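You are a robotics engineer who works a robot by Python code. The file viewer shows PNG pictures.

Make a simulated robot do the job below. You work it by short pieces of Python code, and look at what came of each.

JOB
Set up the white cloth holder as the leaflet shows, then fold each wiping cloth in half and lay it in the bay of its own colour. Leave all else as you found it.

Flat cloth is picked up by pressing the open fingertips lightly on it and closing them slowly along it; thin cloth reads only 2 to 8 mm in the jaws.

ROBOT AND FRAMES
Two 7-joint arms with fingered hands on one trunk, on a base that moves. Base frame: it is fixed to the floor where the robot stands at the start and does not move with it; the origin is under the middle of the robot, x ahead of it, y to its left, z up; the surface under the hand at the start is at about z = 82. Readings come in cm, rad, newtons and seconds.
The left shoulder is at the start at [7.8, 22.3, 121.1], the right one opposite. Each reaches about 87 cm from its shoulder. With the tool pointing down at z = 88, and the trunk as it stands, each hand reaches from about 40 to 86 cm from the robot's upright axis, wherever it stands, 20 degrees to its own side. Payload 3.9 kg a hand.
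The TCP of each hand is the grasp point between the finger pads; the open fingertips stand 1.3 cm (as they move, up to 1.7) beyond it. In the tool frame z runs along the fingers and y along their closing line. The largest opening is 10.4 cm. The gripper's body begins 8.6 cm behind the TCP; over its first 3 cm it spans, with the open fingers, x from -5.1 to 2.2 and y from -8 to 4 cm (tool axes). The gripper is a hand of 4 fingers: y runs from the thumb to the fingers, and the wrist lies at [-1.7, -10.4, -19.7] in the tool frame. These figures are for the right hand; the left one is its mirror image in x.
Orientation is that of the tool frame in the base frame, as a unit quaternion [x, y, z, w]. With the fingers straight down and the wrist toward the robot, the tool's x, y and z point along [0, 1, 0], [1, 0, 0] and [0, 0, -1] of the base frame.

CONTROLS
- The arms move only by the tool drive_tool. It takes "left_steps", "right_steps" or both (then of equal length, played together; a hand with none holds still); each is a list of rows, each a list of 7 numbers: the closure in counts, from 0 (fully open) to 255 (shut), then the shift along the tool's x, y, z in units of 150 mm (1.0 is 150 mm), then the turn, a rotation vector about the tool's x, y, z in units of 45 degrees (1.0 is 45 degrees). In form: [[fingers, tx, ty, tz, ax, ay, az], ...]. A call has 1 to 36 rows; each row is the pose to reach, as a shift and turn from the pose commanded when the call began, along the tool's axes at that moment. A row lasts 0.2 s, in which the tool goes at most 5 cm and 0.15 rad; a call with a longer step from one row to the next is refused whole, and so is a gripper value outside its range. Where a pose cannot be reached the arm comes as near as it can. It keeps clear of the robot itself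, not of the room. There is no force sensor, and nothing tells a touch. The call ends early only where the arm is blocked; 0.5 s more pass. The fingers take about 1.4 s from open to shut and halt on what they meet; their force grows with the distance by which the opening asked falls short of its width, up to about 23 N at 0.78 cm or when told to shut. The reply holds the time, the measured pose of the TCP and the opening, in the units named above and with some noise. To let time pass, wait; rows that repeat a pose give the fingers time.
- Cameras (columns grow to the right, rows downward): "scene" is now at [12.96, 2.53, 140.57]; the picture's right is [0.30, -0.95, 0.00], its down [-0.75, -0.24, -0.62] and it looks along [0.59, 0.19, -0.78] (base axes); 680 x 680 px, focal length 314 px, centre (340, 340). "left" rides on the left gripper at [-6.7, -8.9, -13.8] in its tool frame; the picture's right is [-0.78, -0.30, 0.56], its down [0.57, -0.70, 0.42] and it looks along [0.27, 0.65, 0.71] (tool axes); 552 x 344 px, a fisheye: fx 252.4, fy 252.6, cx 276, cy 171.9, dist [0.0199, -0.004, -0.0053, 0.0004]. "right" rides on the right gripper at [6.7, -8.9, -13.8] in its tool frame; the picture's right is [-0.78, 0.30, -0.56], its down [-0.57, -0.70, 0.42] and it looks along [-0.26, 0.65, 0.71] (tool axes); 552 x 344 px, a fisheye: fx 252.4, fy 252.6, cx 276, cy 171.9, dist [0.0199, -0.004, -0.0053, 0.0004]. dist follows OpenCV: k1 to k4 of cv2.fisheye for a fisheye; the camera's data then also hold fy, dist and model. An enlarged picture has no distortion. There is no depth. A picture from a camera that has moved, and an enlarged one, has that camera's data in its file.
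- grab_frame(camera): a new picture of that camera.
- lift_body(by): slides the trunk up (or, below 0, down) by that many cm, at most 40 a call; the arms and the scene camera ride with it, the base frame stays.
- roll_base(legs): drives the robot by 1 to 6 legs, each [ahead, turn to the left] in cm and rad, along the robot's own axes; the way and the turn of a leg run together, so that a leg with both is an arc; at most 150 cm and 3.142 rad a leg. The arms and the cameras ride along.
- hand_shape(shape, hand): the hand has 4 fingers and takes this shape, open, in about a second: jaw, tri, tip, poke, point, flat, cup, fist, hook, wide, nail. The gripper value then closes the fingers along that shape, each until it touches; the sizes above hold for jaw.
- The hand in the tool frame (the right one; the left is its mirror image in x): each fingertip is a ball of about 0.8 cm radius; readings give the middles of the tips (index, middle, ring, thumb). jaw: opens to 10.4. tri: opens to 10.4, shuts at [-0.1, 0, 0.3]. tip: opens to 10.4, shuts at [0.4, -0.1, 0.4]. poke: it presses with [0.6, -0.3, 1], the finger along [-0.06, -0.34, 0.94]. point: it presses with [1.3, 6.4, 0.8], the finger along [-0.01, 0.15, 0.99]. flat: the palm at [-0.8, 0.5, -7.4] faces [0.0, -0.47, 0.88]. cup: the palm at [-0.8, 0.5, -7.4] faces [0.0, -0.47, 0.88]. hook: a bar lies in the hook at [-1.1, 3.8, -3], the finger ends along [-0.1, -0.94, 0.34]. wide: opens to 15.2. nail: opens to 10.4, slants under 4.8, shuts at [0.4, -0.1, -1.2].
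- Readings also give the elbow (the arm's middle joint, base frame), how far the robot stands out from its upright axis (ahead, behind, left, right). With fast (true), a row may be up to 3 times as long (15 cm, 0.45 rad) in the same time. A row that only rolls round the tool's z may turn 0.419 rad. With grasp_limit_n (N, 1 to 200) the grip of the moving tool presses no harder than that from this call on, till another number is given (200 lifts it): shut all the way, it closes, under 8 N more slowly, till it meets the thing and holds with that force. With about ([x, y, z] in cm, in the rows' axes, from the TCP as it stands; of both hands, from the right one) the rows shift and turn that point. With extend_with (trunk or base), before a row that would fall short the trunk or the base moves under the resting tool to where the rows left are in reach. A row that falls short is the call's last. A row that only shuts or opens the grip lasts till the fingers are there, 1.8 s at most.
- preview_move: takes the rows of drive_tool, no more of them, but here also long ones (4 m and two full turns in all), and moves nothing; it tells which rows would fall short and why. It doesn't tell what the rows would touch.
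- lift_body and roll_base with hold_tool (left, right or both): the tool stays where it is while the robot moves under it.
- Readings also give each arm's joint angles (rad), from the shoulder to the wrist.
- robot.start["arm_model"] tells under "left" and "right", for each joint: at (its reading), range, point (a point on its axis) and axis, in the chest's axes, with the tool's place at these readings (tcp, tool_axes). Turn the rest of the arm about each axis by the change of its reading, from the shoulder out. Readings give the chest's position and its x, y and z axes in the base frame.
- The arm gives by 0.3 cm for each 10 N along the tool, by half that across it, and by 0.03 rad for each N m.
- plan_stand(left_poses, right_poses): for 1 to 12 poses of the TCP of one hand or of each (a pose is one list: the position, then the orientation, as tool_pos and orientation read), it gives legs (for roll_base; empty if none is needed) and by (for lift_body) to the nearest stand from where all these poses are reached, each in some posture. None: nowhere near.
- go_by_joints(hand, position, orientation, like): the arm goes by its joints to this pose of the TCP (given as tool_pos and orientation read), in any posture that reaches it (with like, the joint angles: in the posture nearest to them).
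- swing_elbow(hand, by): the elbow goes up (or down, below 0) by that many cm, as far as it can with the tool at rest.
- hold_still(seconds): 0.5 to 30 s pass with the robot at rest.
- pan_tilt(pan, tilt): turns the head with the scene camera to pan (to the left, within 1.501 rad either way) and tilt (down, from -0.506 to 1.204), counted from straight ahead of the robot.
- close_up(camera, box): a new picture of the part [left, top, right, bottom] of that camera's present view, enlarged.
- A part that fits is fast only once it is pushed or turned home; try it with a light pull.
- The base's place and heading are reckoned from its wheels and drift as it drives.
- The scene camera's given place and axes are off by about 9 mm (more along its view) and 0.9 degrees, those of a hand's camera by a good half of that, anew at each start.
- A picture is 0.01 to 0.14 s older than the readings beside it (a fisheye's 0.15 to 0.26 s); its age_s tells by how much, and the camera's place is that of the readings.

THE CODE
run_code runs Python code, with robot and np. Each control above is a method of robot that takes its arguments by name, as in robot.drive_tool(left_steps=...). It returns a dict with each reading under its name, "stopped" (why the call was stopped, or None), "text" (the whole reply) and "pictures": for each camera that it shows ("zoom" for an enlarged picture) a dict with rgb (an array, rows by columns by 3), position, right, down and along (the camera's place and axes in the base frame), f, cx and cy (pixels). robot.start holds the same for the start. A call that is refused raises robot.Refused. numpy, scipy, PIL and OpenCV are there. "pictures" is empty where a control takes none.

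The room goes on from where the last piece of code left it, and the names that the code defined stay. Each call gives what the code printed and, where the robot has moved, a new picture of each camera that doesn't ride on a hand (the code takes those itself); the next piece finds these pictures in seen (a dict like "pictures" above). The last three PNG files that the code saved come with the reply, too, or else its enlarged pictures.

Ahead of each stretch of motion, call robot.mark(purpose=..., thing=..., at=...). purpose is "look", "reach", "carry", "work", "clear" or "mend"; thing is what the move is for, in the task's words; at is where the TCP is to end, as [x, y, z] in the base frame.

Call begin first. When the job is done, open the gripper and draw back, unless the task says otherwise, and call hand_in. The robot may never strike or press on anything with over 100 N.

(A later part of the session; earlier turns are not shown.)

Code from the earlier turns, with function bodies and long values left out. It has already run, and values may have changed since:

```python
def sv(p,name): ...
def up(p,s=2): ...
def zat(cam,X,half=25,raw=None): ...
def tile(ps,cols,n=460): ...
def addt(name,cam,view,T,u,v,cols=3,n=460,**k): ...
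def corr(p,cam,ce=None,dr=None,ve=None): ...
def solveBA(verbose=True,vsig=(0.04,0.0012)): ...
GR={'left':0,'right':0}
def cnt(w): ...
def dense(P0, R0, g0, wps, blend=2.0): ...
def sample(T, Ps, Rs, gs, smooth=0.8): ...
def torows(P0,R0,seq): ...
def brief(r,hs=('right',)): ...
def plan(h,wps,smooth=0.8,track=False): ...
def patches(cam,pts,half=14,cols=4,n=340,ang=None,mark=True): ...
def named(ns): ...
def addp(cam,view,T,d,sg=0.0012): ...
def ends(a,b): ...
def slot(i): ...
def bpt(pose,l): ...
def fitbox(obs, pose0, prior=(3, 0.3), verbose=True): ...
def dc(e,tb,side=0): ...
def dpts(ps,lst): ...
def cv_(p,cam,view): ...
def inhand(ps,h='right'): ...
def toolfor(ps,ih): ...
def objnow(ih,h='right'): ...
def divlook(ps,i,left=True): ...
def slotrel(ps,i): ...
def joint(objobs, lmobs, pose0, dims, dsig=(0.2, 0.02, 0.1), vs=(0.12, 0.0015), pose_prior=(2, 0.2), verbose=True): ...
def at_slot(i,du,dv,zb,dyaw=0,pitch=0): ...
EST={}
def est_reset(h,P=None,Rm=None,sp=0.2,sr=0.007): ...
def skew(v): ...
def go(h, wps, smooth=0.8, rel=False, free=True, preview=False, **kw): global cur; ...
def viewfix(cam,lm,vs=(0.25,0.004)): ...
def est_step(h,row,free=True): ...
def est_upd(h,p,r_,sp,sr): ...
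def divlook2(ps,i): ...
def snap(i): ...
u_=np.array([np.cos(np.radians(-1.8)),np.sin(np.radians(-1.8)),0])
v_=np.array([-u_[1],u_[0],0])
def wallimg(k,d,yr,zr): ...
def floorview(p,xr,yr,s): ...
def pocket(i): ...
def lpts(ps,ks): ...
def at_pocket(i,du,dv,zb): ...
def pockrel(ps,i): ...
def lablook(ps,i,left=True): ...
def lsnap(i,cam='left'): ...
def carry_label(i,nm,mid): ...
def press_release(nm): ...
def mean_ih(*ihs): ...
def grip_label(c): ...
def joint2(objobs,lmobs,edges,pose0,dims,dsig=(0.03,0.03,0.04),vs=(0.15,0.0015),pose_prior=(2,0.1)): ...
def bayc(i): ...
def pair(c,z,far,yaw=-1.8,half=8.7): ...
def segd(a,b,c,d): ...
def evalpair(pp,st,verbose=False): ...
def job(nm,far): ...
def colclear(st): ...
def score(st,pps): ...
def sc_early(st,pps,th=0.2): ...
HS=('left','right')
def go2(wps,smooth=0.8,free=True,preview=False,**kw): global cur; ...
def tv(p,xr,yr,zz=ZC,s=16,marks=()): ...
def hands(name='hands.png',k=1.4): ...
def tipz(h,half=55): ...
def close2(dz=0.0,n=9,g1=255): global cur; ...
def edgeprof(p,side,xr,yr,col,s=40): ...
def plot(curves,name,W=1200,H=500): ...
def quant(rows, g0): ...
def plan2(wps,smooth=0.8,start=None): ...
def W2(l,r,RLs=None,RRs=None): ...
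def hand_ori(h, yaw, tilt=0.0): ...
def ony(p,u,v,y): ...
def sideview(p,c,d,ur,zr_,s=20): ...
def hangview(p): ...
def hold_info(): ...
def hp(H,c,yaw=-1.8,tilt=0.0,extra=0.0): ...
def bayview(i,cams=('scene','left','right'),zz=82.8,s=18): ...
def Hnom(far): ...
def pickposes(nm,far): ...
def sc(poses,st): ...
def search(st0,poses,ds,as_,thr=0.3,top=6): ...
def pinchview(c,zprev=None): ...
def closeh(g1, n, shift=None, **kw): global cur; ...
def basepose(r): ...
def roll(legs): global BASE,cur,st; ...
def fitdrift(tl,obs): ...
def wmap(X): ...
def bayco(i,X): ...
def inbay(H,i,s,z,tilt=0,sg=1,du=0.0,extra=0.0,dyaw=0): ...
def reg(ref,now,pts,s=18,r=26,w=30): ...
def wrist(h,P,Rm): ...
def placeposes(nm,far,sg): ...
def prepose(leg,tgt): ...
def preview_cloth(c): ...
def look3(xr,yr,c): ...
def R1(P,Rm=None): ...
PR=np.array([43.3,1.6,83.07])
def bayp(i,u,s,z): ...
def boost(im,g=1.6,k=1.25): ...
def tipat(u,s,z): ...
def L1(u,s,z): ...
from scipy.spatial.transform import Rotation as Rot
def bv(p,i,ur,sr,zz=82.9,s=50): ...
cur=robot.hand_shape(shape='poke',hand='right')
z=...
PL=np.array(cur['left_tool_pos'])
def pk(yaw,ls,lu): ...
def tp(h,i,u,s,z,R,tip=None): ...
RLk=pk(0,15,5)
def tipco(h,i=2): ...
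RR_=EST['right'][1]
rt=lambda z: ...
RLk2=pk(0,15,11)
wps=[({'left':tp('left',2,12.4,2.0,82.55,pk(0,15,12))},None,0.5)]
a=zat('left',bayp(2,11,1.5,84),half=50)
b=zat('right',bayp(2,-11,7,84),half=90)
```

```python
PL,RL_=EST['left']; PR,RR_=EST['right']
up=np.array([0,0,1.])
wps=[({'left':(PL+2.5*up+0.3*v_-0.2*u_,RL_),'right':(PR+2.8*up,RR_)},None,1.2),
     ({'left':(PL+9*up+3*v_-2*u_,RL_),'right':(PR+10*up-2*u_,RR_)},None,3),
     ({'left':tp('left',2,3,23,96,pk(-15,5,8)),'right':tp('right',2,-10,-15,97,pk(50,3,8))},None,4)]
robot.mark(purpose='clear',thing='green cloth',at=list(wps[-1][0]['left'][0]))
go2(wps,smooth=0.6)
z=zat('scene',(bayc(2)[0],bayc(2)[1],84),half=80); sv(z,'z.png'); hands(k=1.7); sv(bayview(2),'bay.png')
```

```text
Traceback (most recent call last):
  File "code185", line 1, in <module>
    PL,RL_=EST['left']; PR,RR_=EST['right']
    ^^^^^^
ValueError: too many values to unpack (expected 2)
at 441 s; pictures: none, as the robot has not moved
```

```python
PL,RL_=EST['left'][:2]; PR,RR_=EST['right'][:2]
up=np.array([0,0,1.])
wps=[({'left':(PL+2.5*up+0.3*v_-0.2*u_,RL_),'right':(PR+2.8*up,RR_)},None,1.2),
     ({'left':(PL+9*up+3*v_-2*u_,RL_),'right':(PR+10*up-2*u_,RR_)},None,3),
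     ({'left':tp('left',2,3,23,96,pk(-15,5,8)),'right':tp('right',2,-10,-15,97,pk(50,3,8))},None,4)]
robot.mark(purpose='clear',thing='green cloth',at=list(wps[-1][0]['left'][0]))
go2(wps,smooth=0.6)
z=zat('scene',(bayc(2)[0],bayc(2)[1],84),half=80); sv(z,'z.png'); hands(k=1.7); sv(bayview(2),'bay.png')
```

```text
t 443.6 stopped None chest [20.41, 42.64, 120.72]
left [85.1  69.73 96.28] rpy [ -4.34  -9.68 -15.55] w 0.0 elbow [43.54, 83.73, 131.33] q [1.833, 0.785, -2.285, 1.497, 0.646, 0.016, 1.607]
   tips [[-0.75, -0.08, 0.27], [1.12, -0.42, -4.61], [2.95, -0.74, -5.46], [-0.58, -0.42, -4.03]]
right [69.32 36.06 97.41] rpy [-9.61 -3.8  44.35] w 0.0 elbow [34.46, 29.29, 92.27] q [-0.028, -0.161, -0.091, 2.512, -0.019, -1.78, -0.483]
   tips [[0.81, -0.03, 0.31], [-1.06, -0.31, -4.52], [-3.06, -0.73, -5.4], [0.69, -0.41, -4.04]]
["right hand out of reach, approached as far as the arm can: row 11 (row 11: the arm would meet the robot's body; short by 1.2 cm and 0.017 rad)", "left joints allow a turn about the tool's z of: [1.047, -2.269]", "right joints allow a turn about the tool's z of: [0.0, -4.014]"]
!!! clock: 443.6
left_tool_pos: [85.1, 69.73, 96.28]
left_orientation: [0.795, 0.6, 0.021, 0.09]
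left_gripper_width: 0.0
left_shape: poke
left_fingertips: [[-0.75, -0.08, 0.27], [1.12, -0.42, -4.61], [2.95, -0.74, -5.46], [-0.58, -0.42, -4.03]]
left_joint angles: [1.833, 0.785, -2.285, 1.497, 0.646, 0.016, 1.607]
left_elbow: [43.54, 83.73, 131.33]
right_tool_pos: [69.32, 36.06, 97.41]
right_orientation: [0.389, 0.917, -0.002, 0.09]
right_gripper_width: 0.0
right_shape: poke
right_fingertips: [[0.81, -0.03, 0.31], [-1.06, -0.31, -4.52], [-3.06, -0.73, -5.4], [0.69, -0.41, -4.04]]
right_joint angles: [-0.028, -0.161, -0.091, 2.512, -0.019, -1.78, -0.483]
right_elbow: [34.46, 29.29, 92.27]
right hand out of reach, approached as far as the arm can: row 11 (row 11: the arm would meet the robot's body; short by 1.2 cm and 0.017 rad)
left joints allow a turn about the tool's z of: [1.047, -2.269]
right joints allow a turn about the tool's z of: [0.0, -4.014]
trunk travel left (down, up): [-66.1, 27.9]
robot x, y, heading: [20.78, 42.72, 0.335]
stands out: [74.8, 24.3, 38.6, 29.9]
chest position: [20.41, 42.64, 120.72]
chest axes: [[0.9445, 0.3284, 0.0], [-0.3284, 0.9445, 0.0005], [0.0002, -0.0005, 1.0]]
head pan, tilt: [0.098, 0.922]
at 444 s; pictures: scene, z.png, hands.png, bay.png
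```

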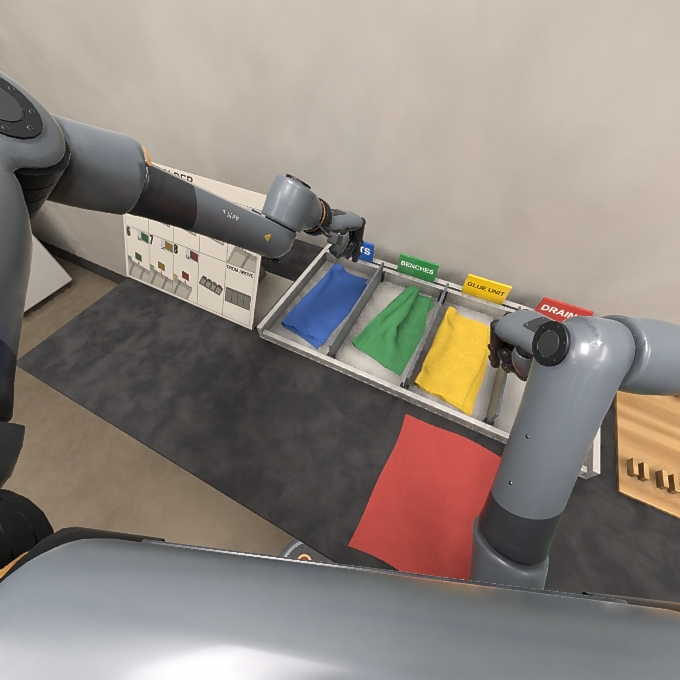

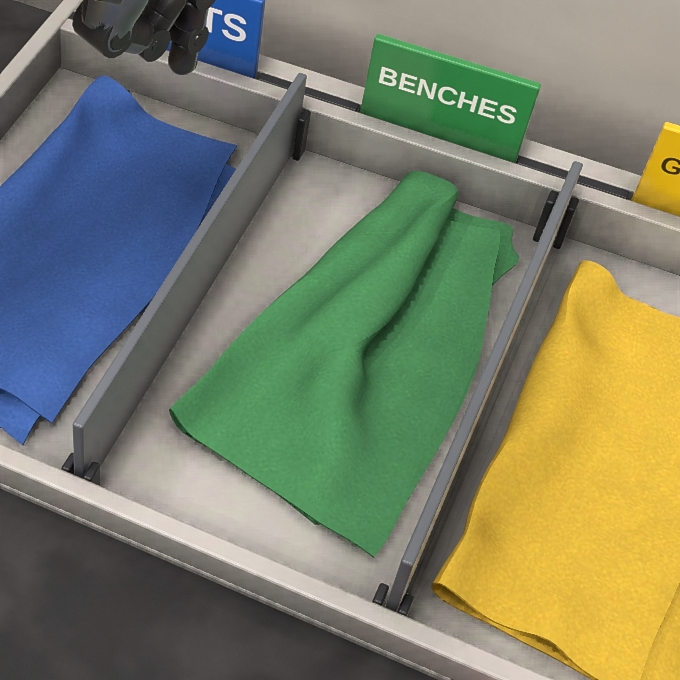

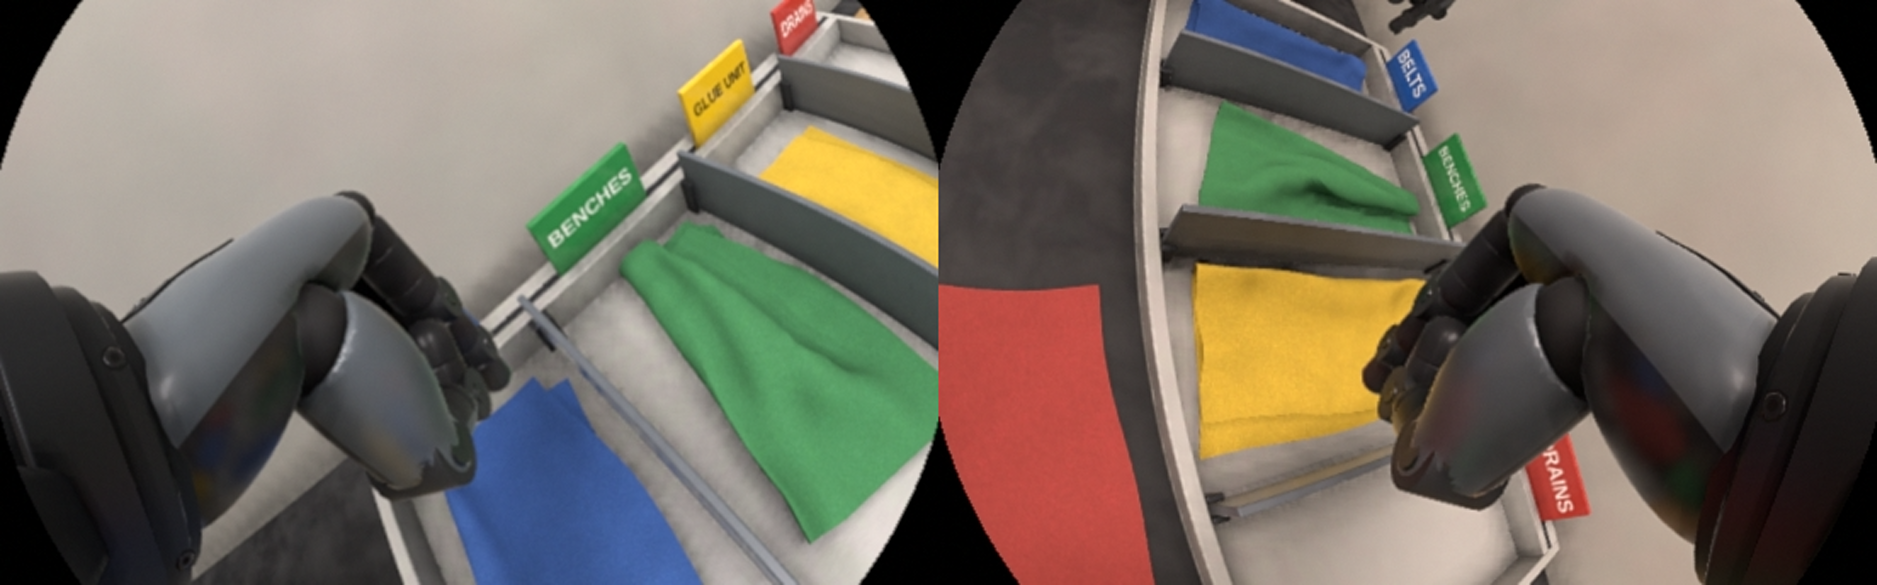

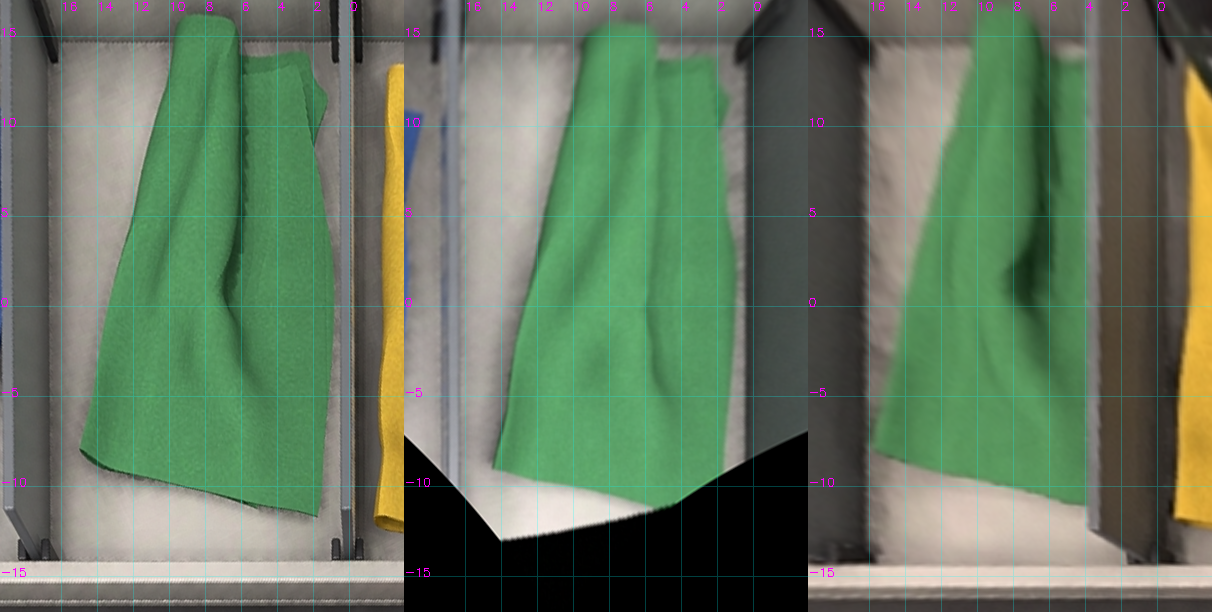

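```python
Rr=hand_ori('right',-3.3,-0.1); print(Rr@np.array([0,1,0]),Rr@np.array([0,0,1]))
Rr2=hand_ori('right',-3.3,-2); print(Rr2@np.array([0,1,0]))
wps=[({'right':(bayp(2,4,0,96),hand_ori('right',-12,0))},None,4),({'right':(bayp(2,9.3,6.6,90),Rr)},None,3),({'right':(bayp(2,9.3,6.6,84),Rr)},None,3),({'right':(bayp(2,9.3,8.4,84),Rr)},None,3)]
seq=go2(wps,preview=True)
```

```text
[ 0.06  1.   -0.  ] [-0. -0. -1.]
[ 0.06  1.   -0.03]
15 every row is in reach
left fingertips at the last pose, as now bent (base frame): [[84.8, 69.2, 96.0], [84.3, 71.6, 100.6], [84.5, 73.6, 101.2], [83.9, 69.9, 100.2]]
right fingertips at the last pose, as now bent (base frame): [[89.2, 57.1, 83.8], [90.9, 56.8, 88.7], [92.8, 56.3, 89.6], [89.1, 56.8, 88.2]]
at 444 s; pictures: scene
```

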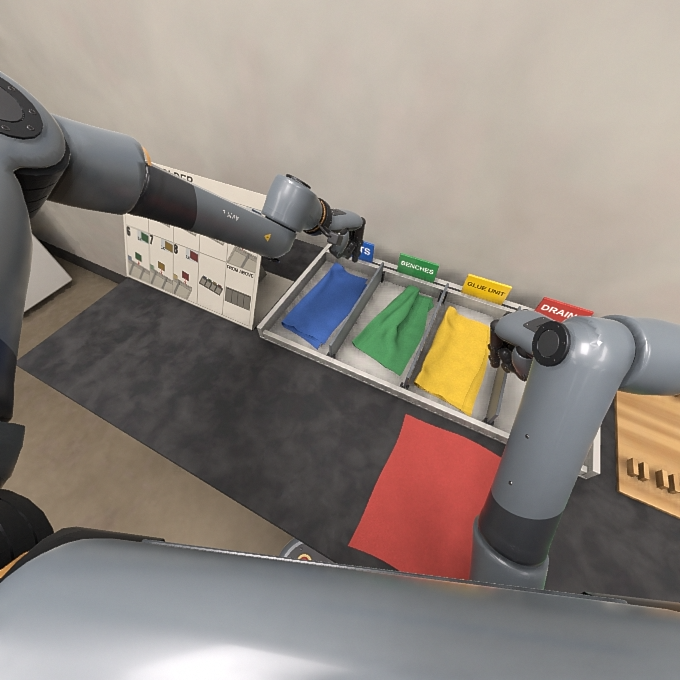

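```python
Rr=hand_ori('right',-3.3,1.5)
robot.mark(purpose='mend',thing='green cloth',at=list(bayp(2,9.3,6.6,89)))
cur=robot.hand_shape(shape='jaw',hand='right'); GR['right']=0; print(cur['right_fingertips'])
wps=[({'right':(bayp(2,3,-1,97),hand_ori('right',-15,0))},{'right':cnt(6.5)},4),({'right':(bayp(2,9.3,6.6,91),Rr)},{'right':cnt(3.9)},3)]
go2(wps)
z=zat('scene',(bayc(2)[0],bayc(2)[1],84),half=80); sv(z,'z.png'); hands(k=1.7); sv(bayview(2),'bay.png')
```

```text
[[1.17, 5.6, 0.45], [-1.02, 5.38, 0.49], [-3.4, 5.48, 0.22], [-0.02, -5.7, 0.16]]
t 447.6 stopped None chest [20.4, 42.83, 120.92]
left [85.15 69.85 96.19] rpy [ -4.34  -9.68 -15.55] w 0.0 elbow [43.6, 83.27, 131.23] q [1.831, 0.784, -2.285, 1.494, 0.648, 0.016, 1.607]
   tips [[-0.75, -0.08, 0.27], [1.12, -0.42, -4.61], [2.95, -0.74, -5.46], [-0.58, -0.42, -4.03]]
right [89.72 55.33 91.04] rpy [-0.08 -1.38 86.79] w 5.56 elbow [59.03, 30.12, 104.98] q [0.862, 0.239, -0.15, 1.105, 0.901, -1.452, -0.841]
   tips [[1.23, 5.24, 0.48], [-1.06, 2.67, 0.35], [-3.21, 3.13, 0.01], [0.0, -2.89, 0.27]]
["left joints allow a turn about the tool's z of: [1.047, -2.269]", "right joints allow a turn about the tool's z of: [2.618, -0.349]"]
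    left meas-cmd [ 0.05  0.12 -0.09] [-0.  0.  0.]
    right meas-cmd [-0.06  0.21  0.04] [-0.13 -0.07  0.09]
at 448 s; pictures: scene, z.png, hands.png, bay.png
```

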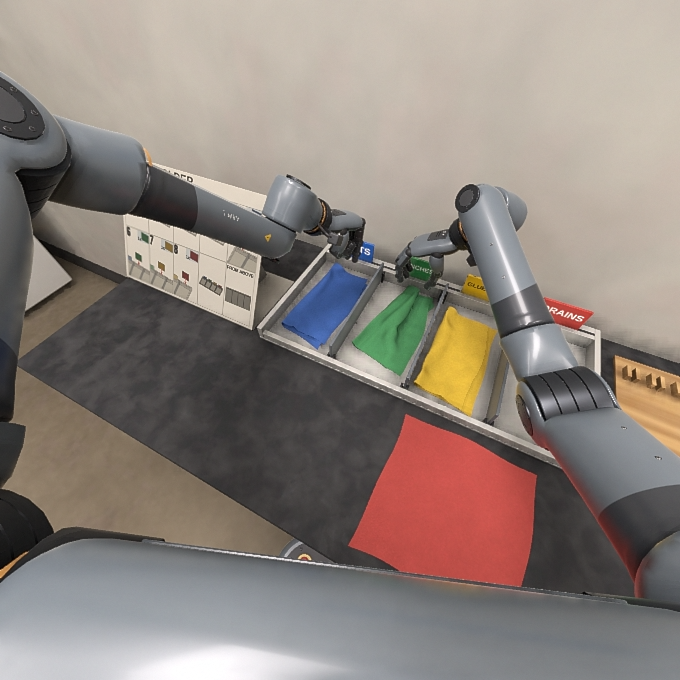

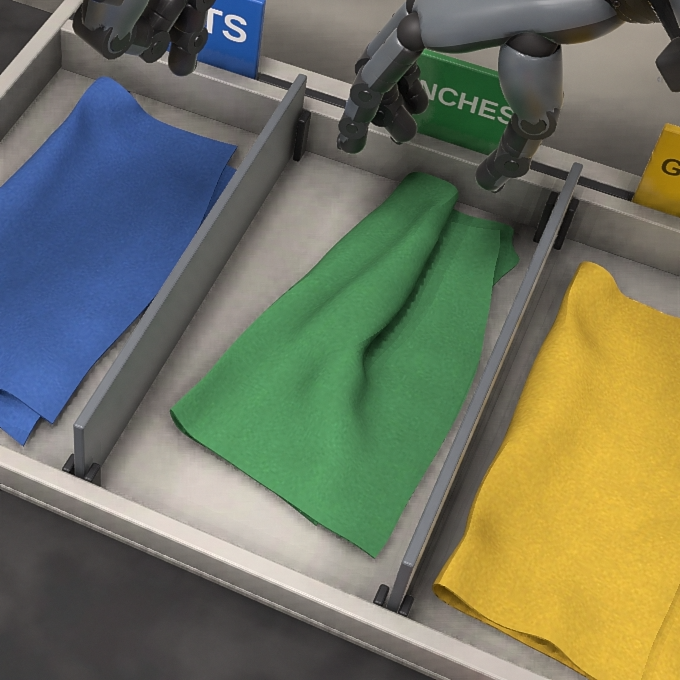

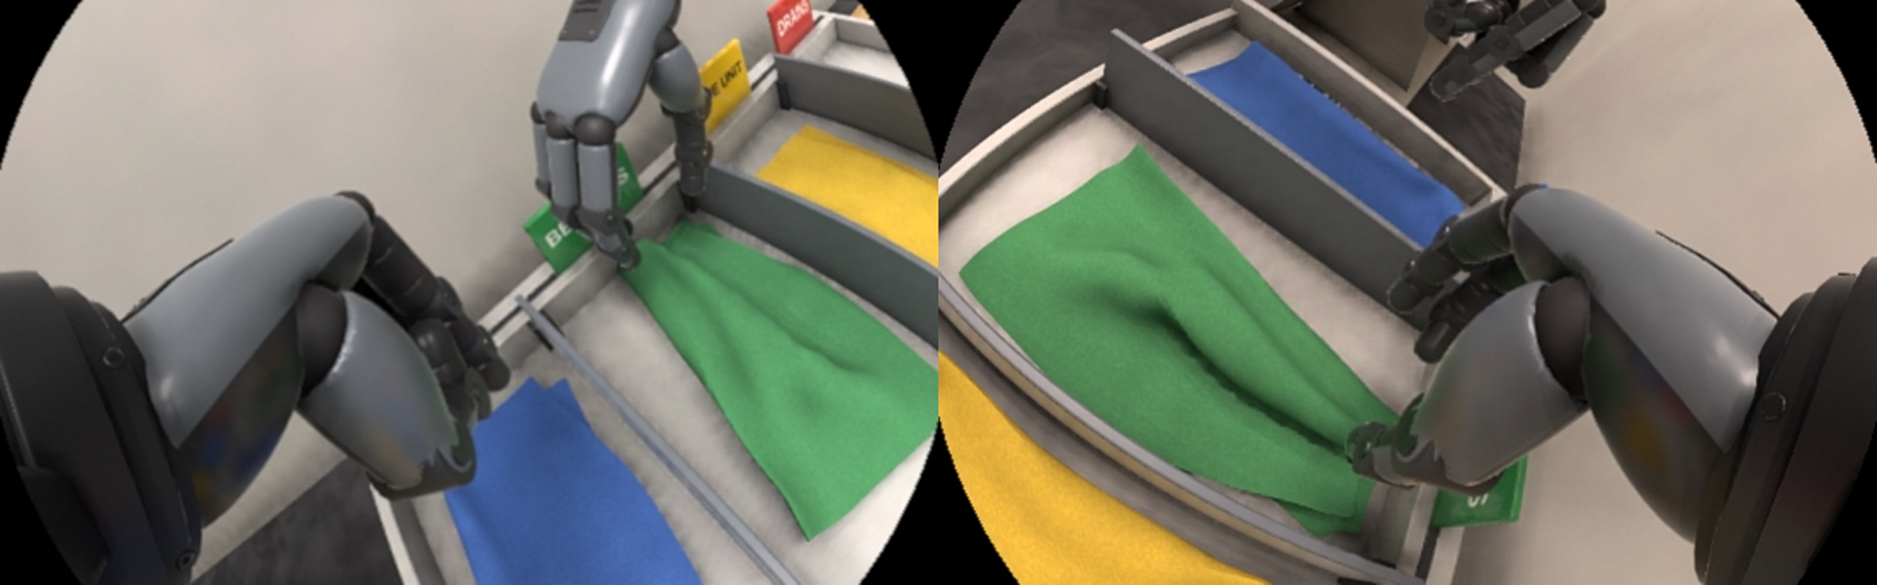

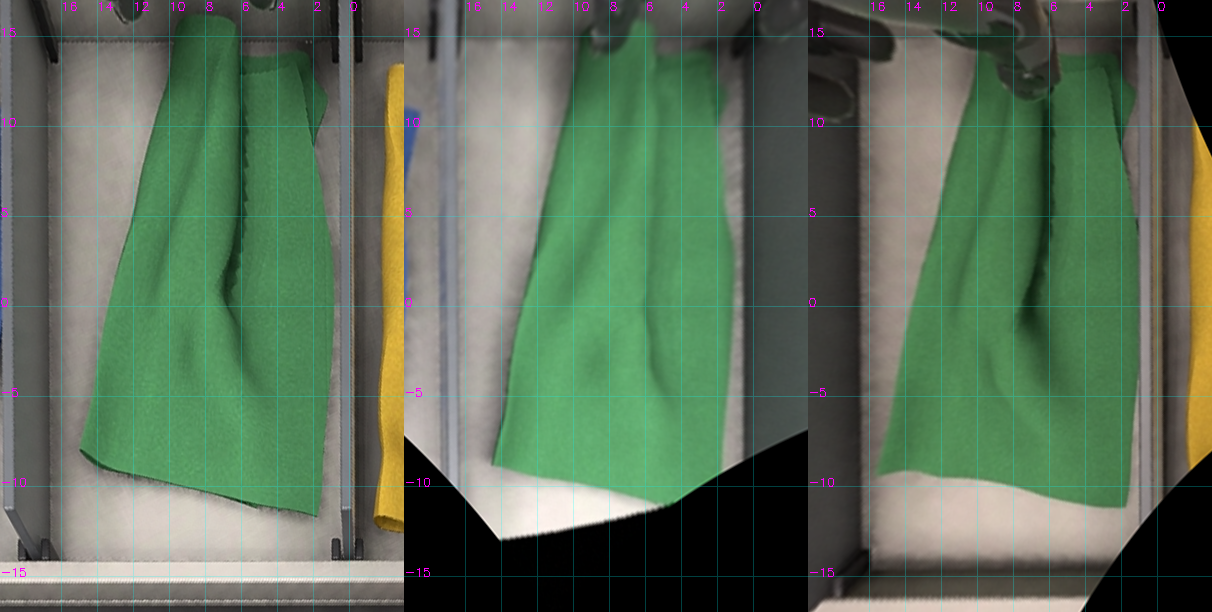

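```python
P=bayp(2,9.3,6.6,91)
go2([({'right':(P,Rr)},{'right':0},3,3)],smooth=0)
go2([({'right':(bayp(2,9.3,6.6,90.3),Rr)},{'right':cnt(5.2)},3,3),({'right':(bayp(2,9.3,6.55,87.5),Rr)},{'right':cnt(3.9)},1.0)],smooth=0.3)
def tipsco(h,i=2):
    R=Rot.from_quat(cur[h+'_orientation']).as_matrix(); return np.array([bayco(i,np.array(cur[h+'_tool_pos'])+R@np.array(t)) for t in cur[h+'_fingertips']])
print(tipsco('right'))
z=zat('scene',(bayc(2)[0],bayc(2)[1],84),half=80); sv(z,'z.png'); hands(k=1.7)
```

```text
t 455.4 stopped None chest [20.4, 42.85, 120.92]
left [85.15 69.86 96.19] rpy [ -4.34  -9.68 -15.55] w 0.0 elbow [43.6, 83.27, 131.23] q [1.831, 0.784, -2.285, 1.494, 0.648, 0.016, 1.607]
   tips [[-0.75, -0.08, 0.27], [1.12, -0.42, -4.61], [2.95, -0.74, -5.46], [-0.58, -0.42, -4.03]]
right [89.85 55.17 91.02] rpy [-0.19 -1.38 86.79] w 9.6 elbow [58.95, 30.12, 104.95] q [0.859, 0.241, -0.148, 1.108, 0.901, -1.454, -0.843]
   tips [[1.11, 5.82, 0.32], [-1.08, 6.06, 0.4], [-3.52, 5.92, 0.07], [-0.04, -5.97, 0.1]]
["left joints allow a turn about the tool's z of: [1.047, -2.269]", "right joints allow a turn about the tool's z of: [2.618, -0.349]"]
    left meas-cmd [ 0.02  0.07 -0.04] [-0. -0.  0.]
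    right meas-cmd [0.07 0.05 0.02] [-0.13 -0.18  0.09]
t 457.6 stopped None chest [20.4, 42.84, 120.92]
left [85.15 69.86 96.19] rpy [ -4.34  -9.68 -15.55] w 0.0 elbow [43.6, 83.27, 131.23] q [1.831, 0.784, -2.285, 1.494, 0.648, 0.016, 1.607]
   tips [[-0.75, -0.08, 0.27], [1.12, -0.42, -4.61], [2.95, -0.74, -5.46], [-0.58, -0.42, -4.03]]
right [89.63 55.09 87.47] rpy [-0.19 -1.38 86.79] w 3.9 elbow [58.48, 29.82, 104.22] q [0.834, 0.229, -0.162, 1.052, 0.899, -1.391, -0.894]
   tips [[0.93, 2.65, 0.45], [-1.16, 2.81, 0.42], [-3.14, 2.81, 0.11], [0.0, -2.75, 0.29]]
["left joints allow a turn about the tool's z of: [1.047, -2.269]", "right joints allow a turn about the tool's z of: [2.443, -0.349]"]
    left meas-cmd [ 0.02  0.05 -0.03] [-0.  0.  0.]
    right meas-cmd [-0.15  0.02 -0.03] [-0.13 -0.18  0.09]
[[ 8.29  9.25 87.08]
 [10.38  9.35 87.12]
 [12.36  9.3  87.44]
 [ 9.09  3.82 87.11]]
at 458 s; pictures: scene, z.png, hands.png
```

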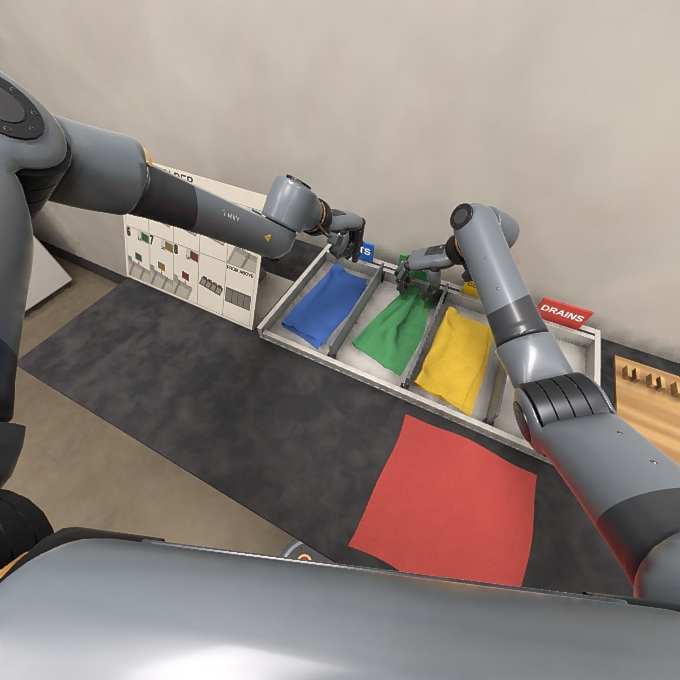

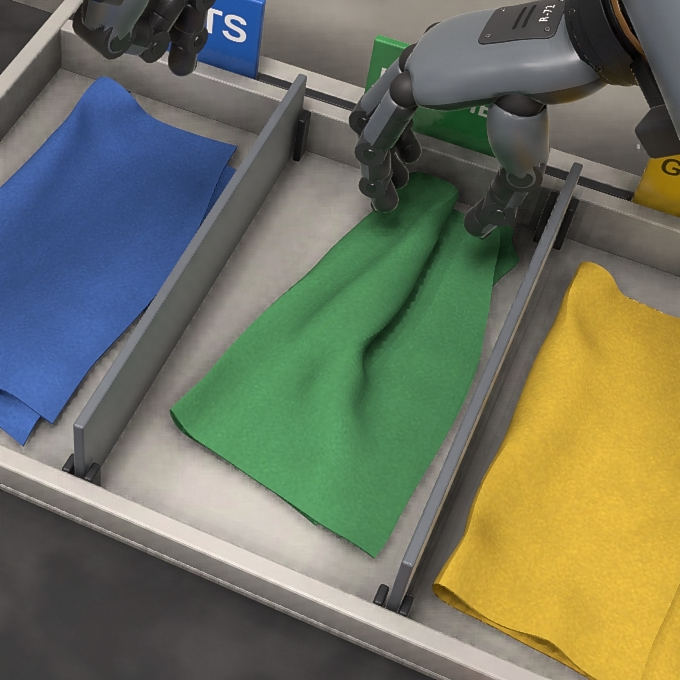

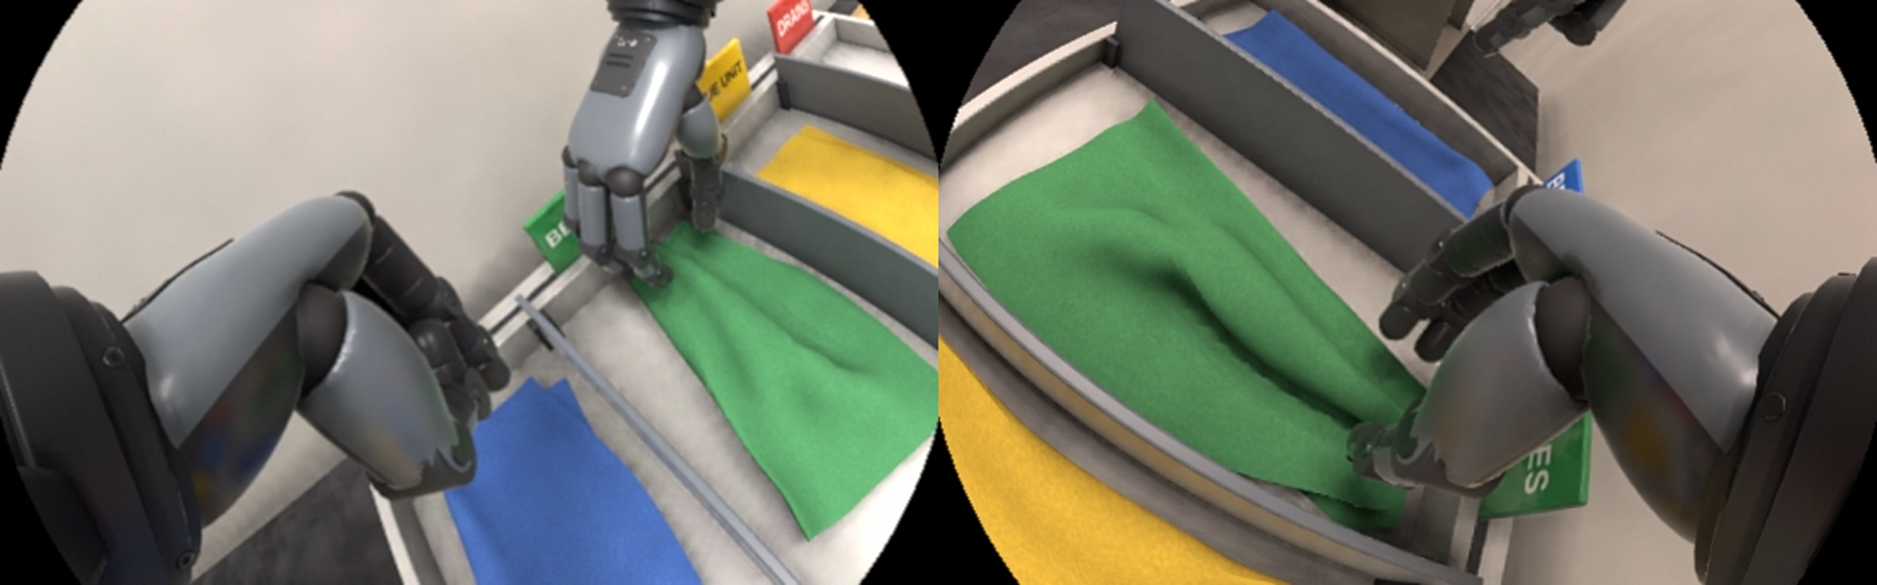

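```python
robot.mark(purpose='mend',thing='green cloth',at=list(bayp(2,9.3,8.2,83.95)))
go2([({'right':(bayp(2,9.3,6.5,83.95),Rr)},None,1.0),({'right':(bayp(2,9.3,6.5,83.95),Rr)},None,1.0,1),({'right':(bayp(2,9.3,8.2,83.95),Rr)},{'right':cnt(7.2)},1.0,7)],smooth=0.2,free=False)
print(tipsco('right'))
z=zat('scene',(bayc(2)[0],bayc(2)[1],84),half=80); sv(z,'z.png'); hands(k=1.7); sv(bayview(2),'bay.png')
```

```text
t 460.7 stopped None chest [20.39, 42.84, 120.92]
left [85.15 69.85 96.19] rpy [ -4.34  -9.68 -15.55] w 0.0 elbow [43.6, 83.27, 131.23] q [1.831, 0.784, -2.285, 1.494, 0.648, 0.016, 1.607]
   tips [[-0.75, -0.08, 0.27], [1.12, -0.42, -4.61], [2.95, -0.74, -5.46], [-0.58, -0.42, -4.03]]
right [89.83 56.73 84.02] rpy [ 0.04 -1.6  86.79] w 7.42 elbow [58.95, 31.49, 105.07] q [0.876, 0.19, -0.185, 0.894, 0.909, -1.29, -0.956]
   tips [[1.05, 4.31, 0.37], [-1.11, 4.36, 0.46], [-3.29, 4.41, 0.02], [0.01, -4.81, 0.36]]
["left joints allow a turn about the tool's z of: [1.047, -2.269]", "right joints allow a turn about the tool's z of: [2.443, -0.175]"]
    left meas-cmd [ 0.01  0.02 -0.02] [-0.  0.  0.]
    right meas-cmd [0.   0.01 0.07] [0.11 0.04 0.09]
[[ 8.36 12.55 83.77]
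 [10.52 12.55 83.68]
 [12.7  12.54 84.12]
 [ 9.17  3.41 83.53]]
at 461 s; pictures: scene, z.png, hands.png, bay.png
```

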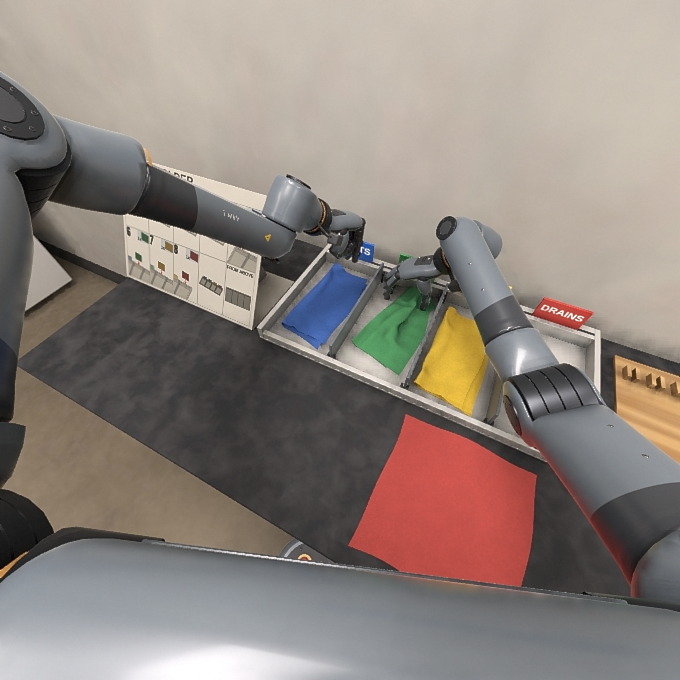

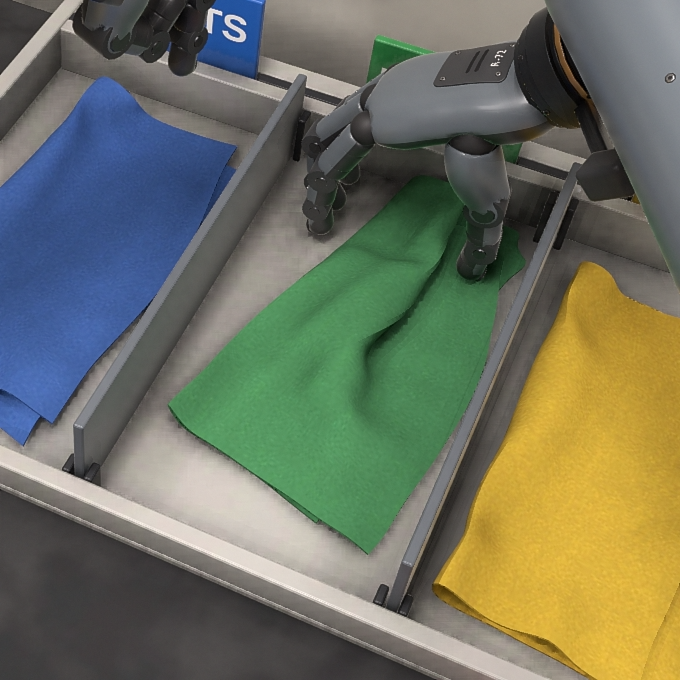

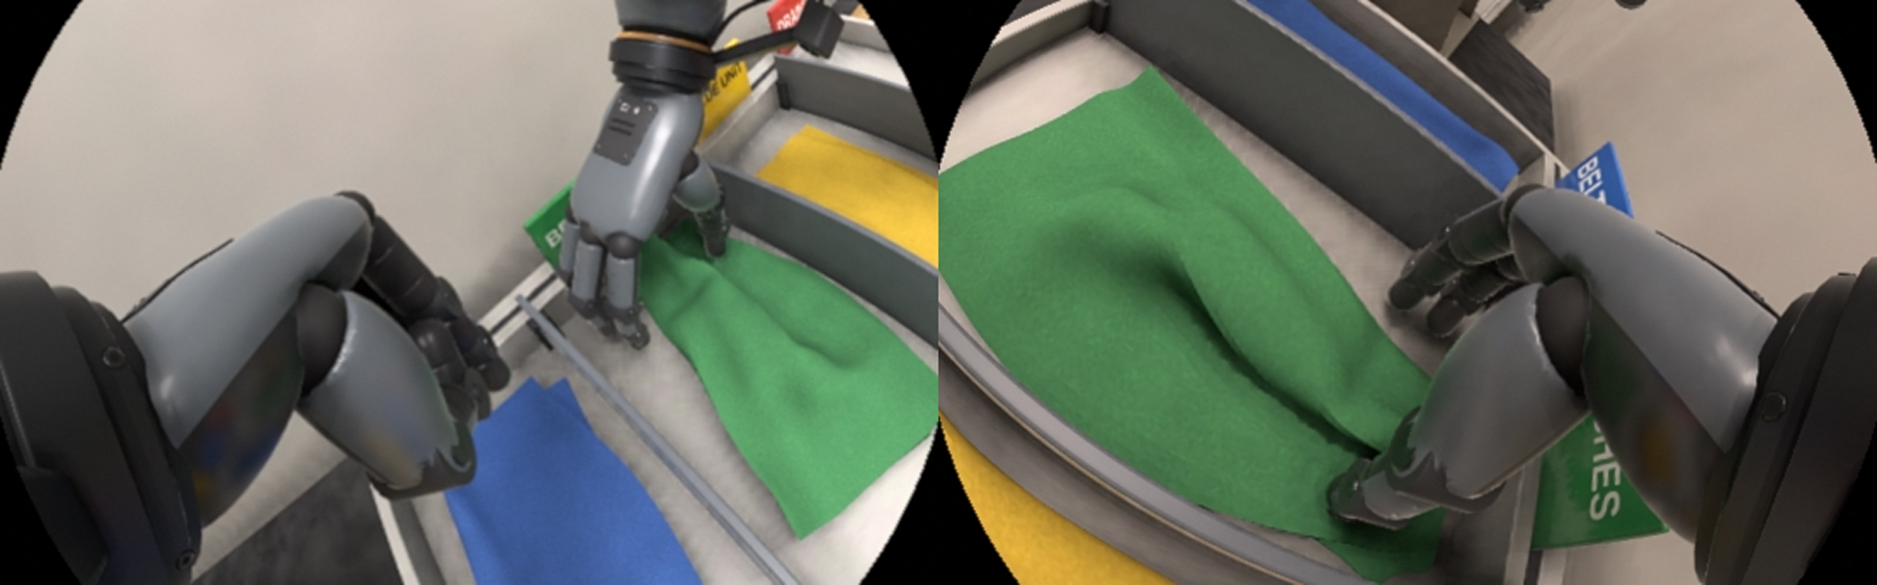

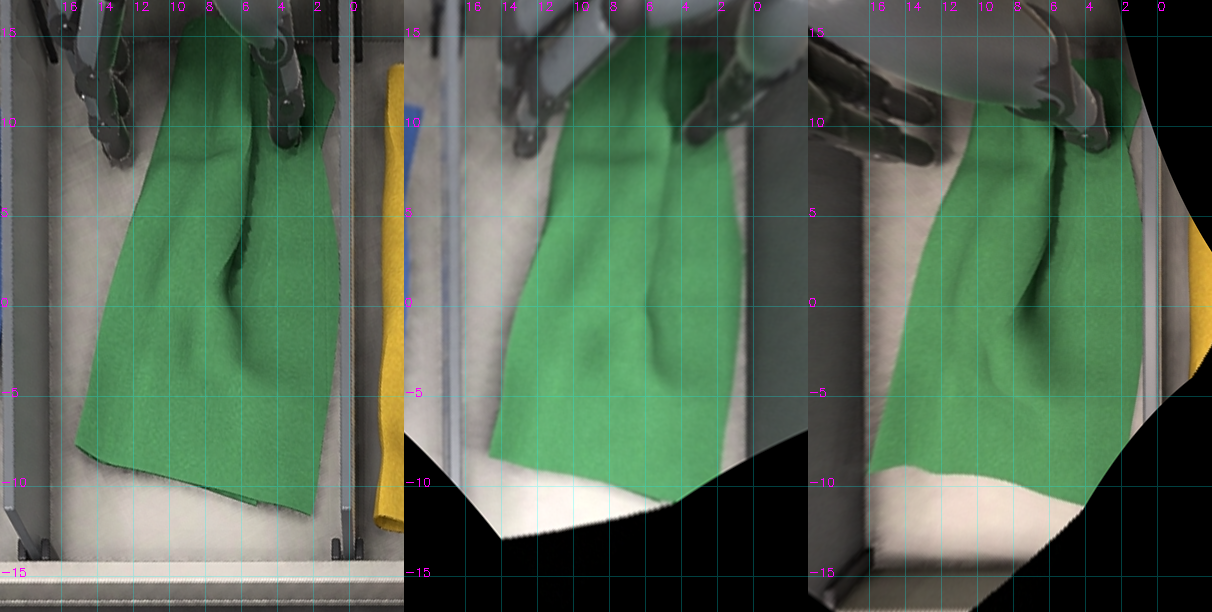

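```python
Rr=hand_ori('right',-3.3,-0.3)
B=lambda s,z:{'right':(bayp(2,9.0,s,z),Rr)}
robot.mark(purpose='mend',thing='green cloth',at=list(bayp(2,9.0,7.9,83.7)))
go2([(B(8.2,86.6),None,1.3),(B(6.3,87.2),{'right':cnt(3.0)},1.0,4),(B(6.15,86.5),None,1.0,2),(B(6.15,83.7),None,0.9),(B(6.15,83.7),None,1.0,1),(B(7.95,83.7),{'right':cnt(6.6)},1.0,8)],smooth=0.2,free=False)
print(tipsco('right'))
z=zat('scene',(bayc(2)[0],bayc(2)[1],84),half=80); sv(z,'z.png'); hands(k=1.7); sv(bayview(2),'bay.png')
```

```text
t 465.4 stopped None chest [20.4, 42.76, 120.76]
left [85.1  69.85 96.23] rpy [ -4.35  -9.68 -15.39] w 0.0 elbow [43.6, 83.27, 131.23] q [1.831, 0.784, -2.285, 1.494, 0.648, 0.016, 1.607]
   tips [[-0.75, -0.08, 0.27], [1.12, -0.42, -4.61], [2.95, -0.74, -5.46], [-0.58, -0.42, -4.03]]
right [89.74 56.58 84.07] rpy [-0.    0.11 86.68] w 6.87 elbow [58.47, 31.66, 105.01] q [0.88, 0.19, -0.202, 0.894, 0.894, -1.299, -0.937]
   tips [[1.08, 4.02, 0.42], [-1.08, 4.55, 0.42], [-3.33, 4.09, -0.06], [0.0, -4.23, 0.34]]
["left joints allow a turn about the tool's z of: [1.047, -2.269]", "right joints allow a turn about the tool's z of: [2.443, -0.175]"]
    left meas-cmd [-0.04  0.02  0.02] [-0.01  0.01  0.16]
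    right meas-cmd [0.22 0.1  0.37] [ 0.19 -0.01 -0.02]
[[ 8.24 12.1  83.64]
 [10.42 12.57 83.64]
 [12.65 12.06 84.12]
 [ 9.1   3.83 83.74]]
at 465 s; pictures: scene, z.png, hands.png, bay.png
```

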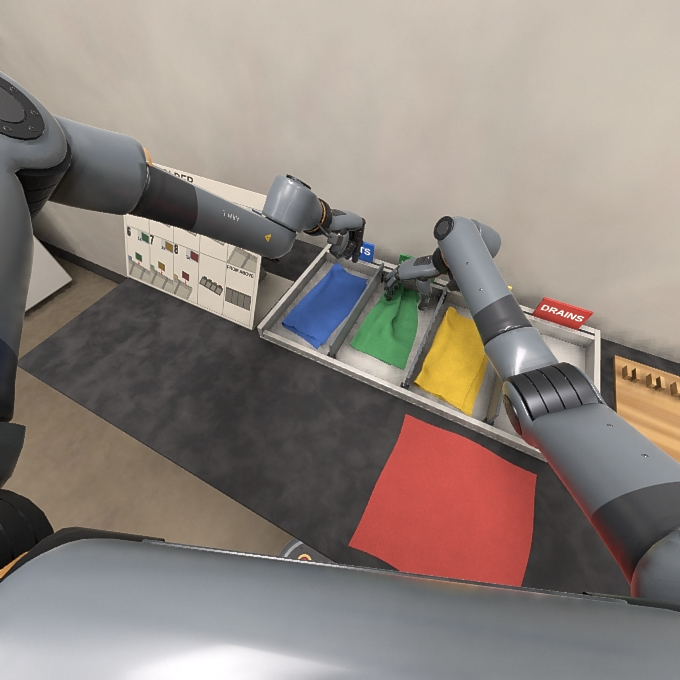

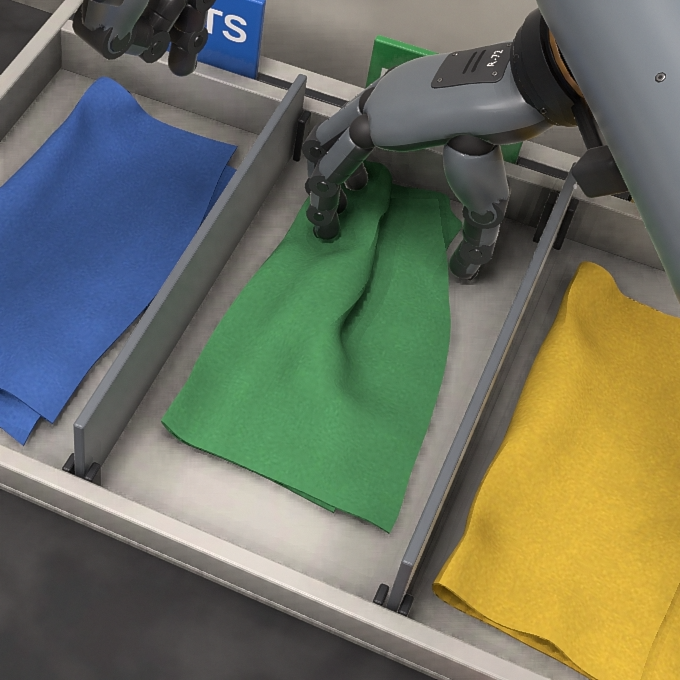

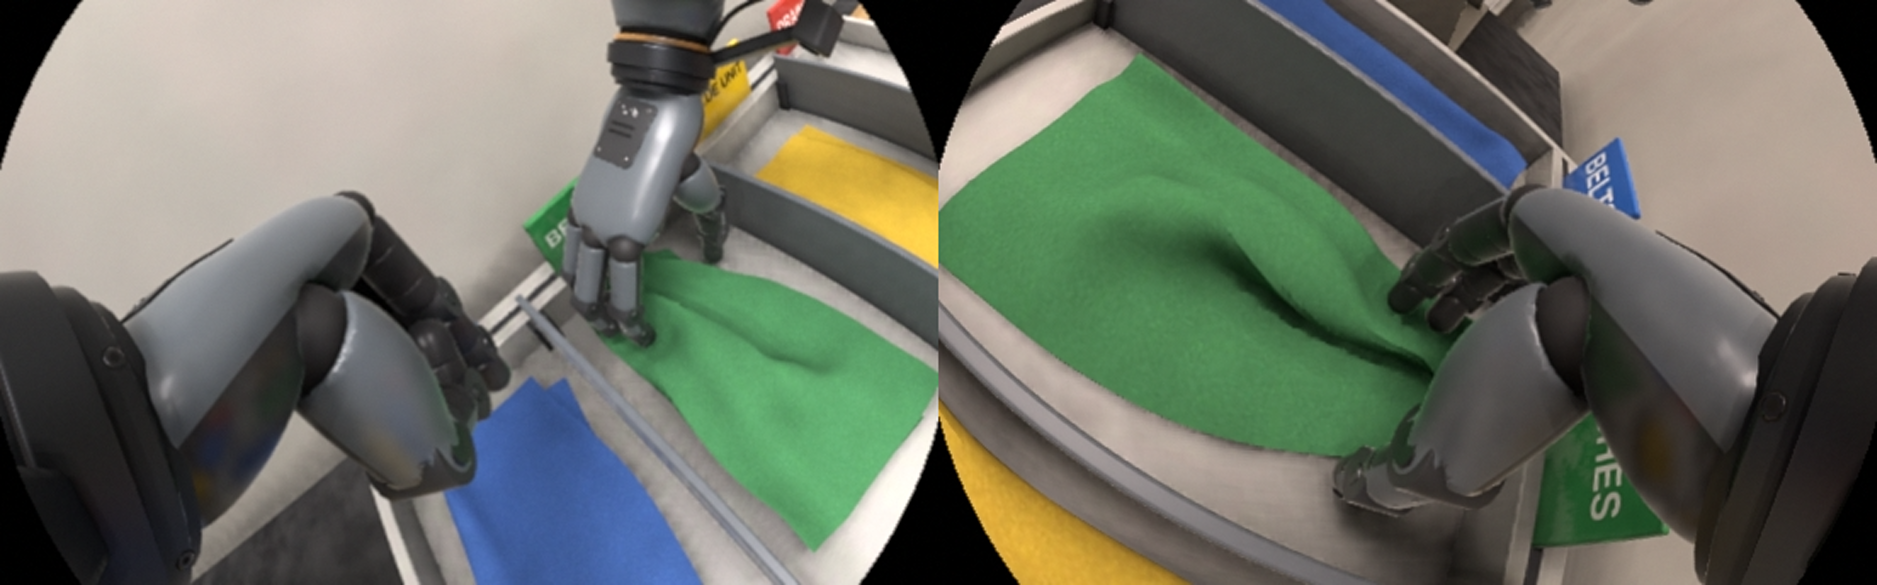

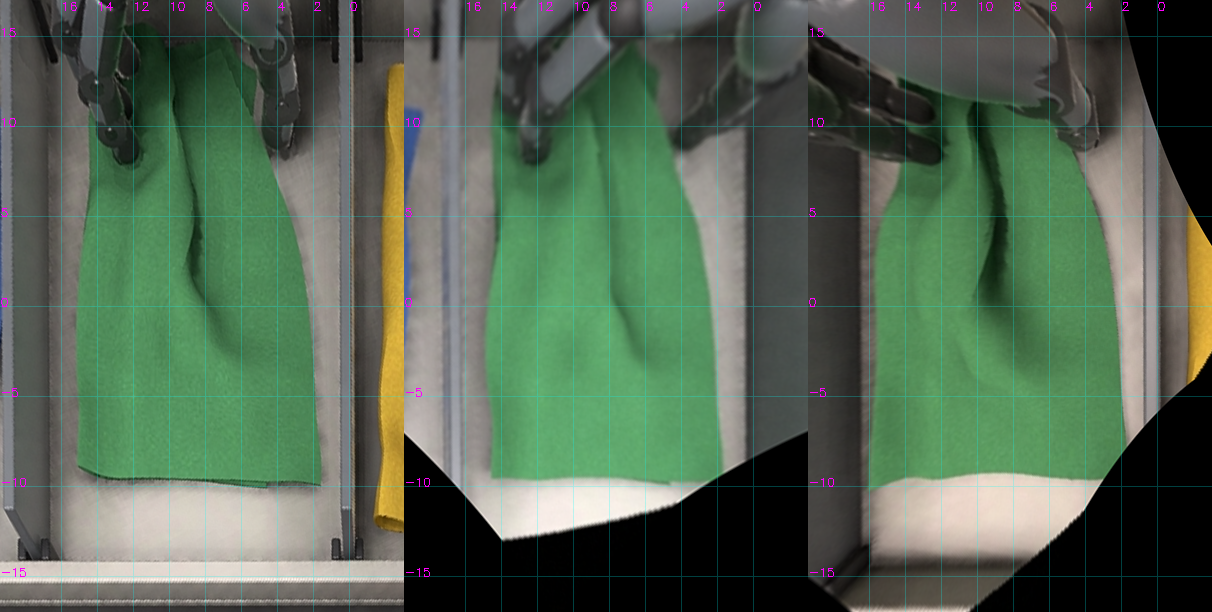

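```python
B=lambda s,z,t:{'right':(bayp(2,9.2,s,z),hand_ori('right',-3.3,t))}
robot.mark(purpose='mend',thing='green cloth',at=list(bayp(2,9.2,7.8,83.62)))
go2([(B(7.95,86.6,0),None,1.3),(B(9.4,87.2,1.2),{'right':cnt(3.6)},1.0,4),(B(9.6,86.5,1.8),None,1.0,2),(B(9.6,83.62,1.8),None,0.9),(B(9.6,83.62,1.8),None,1.0,1),(B(7.8,83.62,1.2),{'right':cnt(7.2)},1.0,8)],smooth=0.2,free=False)
print(tipsco('right'))
z=zat('scene',(bayc(2)[0],bayc(2)[1],84),half=80); sv(z,'z.png'); hands(k=1.7); sv(bayview(2),'bay.png')
```

```text
t 471.1 stopped None chest [20.39, 42.76, 120.72]
left [85.2  69.9  96.22] rpy [ -4.34  -9.68 -15.55] w 0.0 elbow [43.63, 83.8, 131.47] q [1.833, 0.78, -2.288, 1.489, 0.649, 0.019, 1.607]
   tips [[-0.75, -0.08, 0.27], [1.12, -0.42, -4.61], [2.95, -0.74, -5.46], [-0.58, -0.42, -4.03]]
right [89.83 56.27 83.97] rpy [-0.09 -0.92 86.79] w 7.18 elbow [58.93, 30.47, 105.13] q [0.869, 0.223, -0.241, 0.911, 0.953, -1.281, -0.934]
   tips [[1.08, 4.26, 0.44], [-1.09, 4.41, 0.41], [-3.33, 4.46, -0.04], [0.08, -4.57, 0.3]]
["left joints allow a turn about the tool's z of: [1.047, -2.269]", "right joints allow a turn about the tool's z of: [2.443, -0.175]"]
    left meas-cmd [0.06 0.07 0.01] [-0.  0.  0.]
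    right meas-cmd [ 0.11 -0.05  0.35] [-0.29 -0.07  0.09]
[[ 8.34 12.04 83.6 ]
 [10.52 12.14 83.63]
 [12.75 12.12 84.09]
 [ 9.12  3.19 83.6 ]]
at 471 s; pictures: scene, z.png, hands.png, bay.png
```

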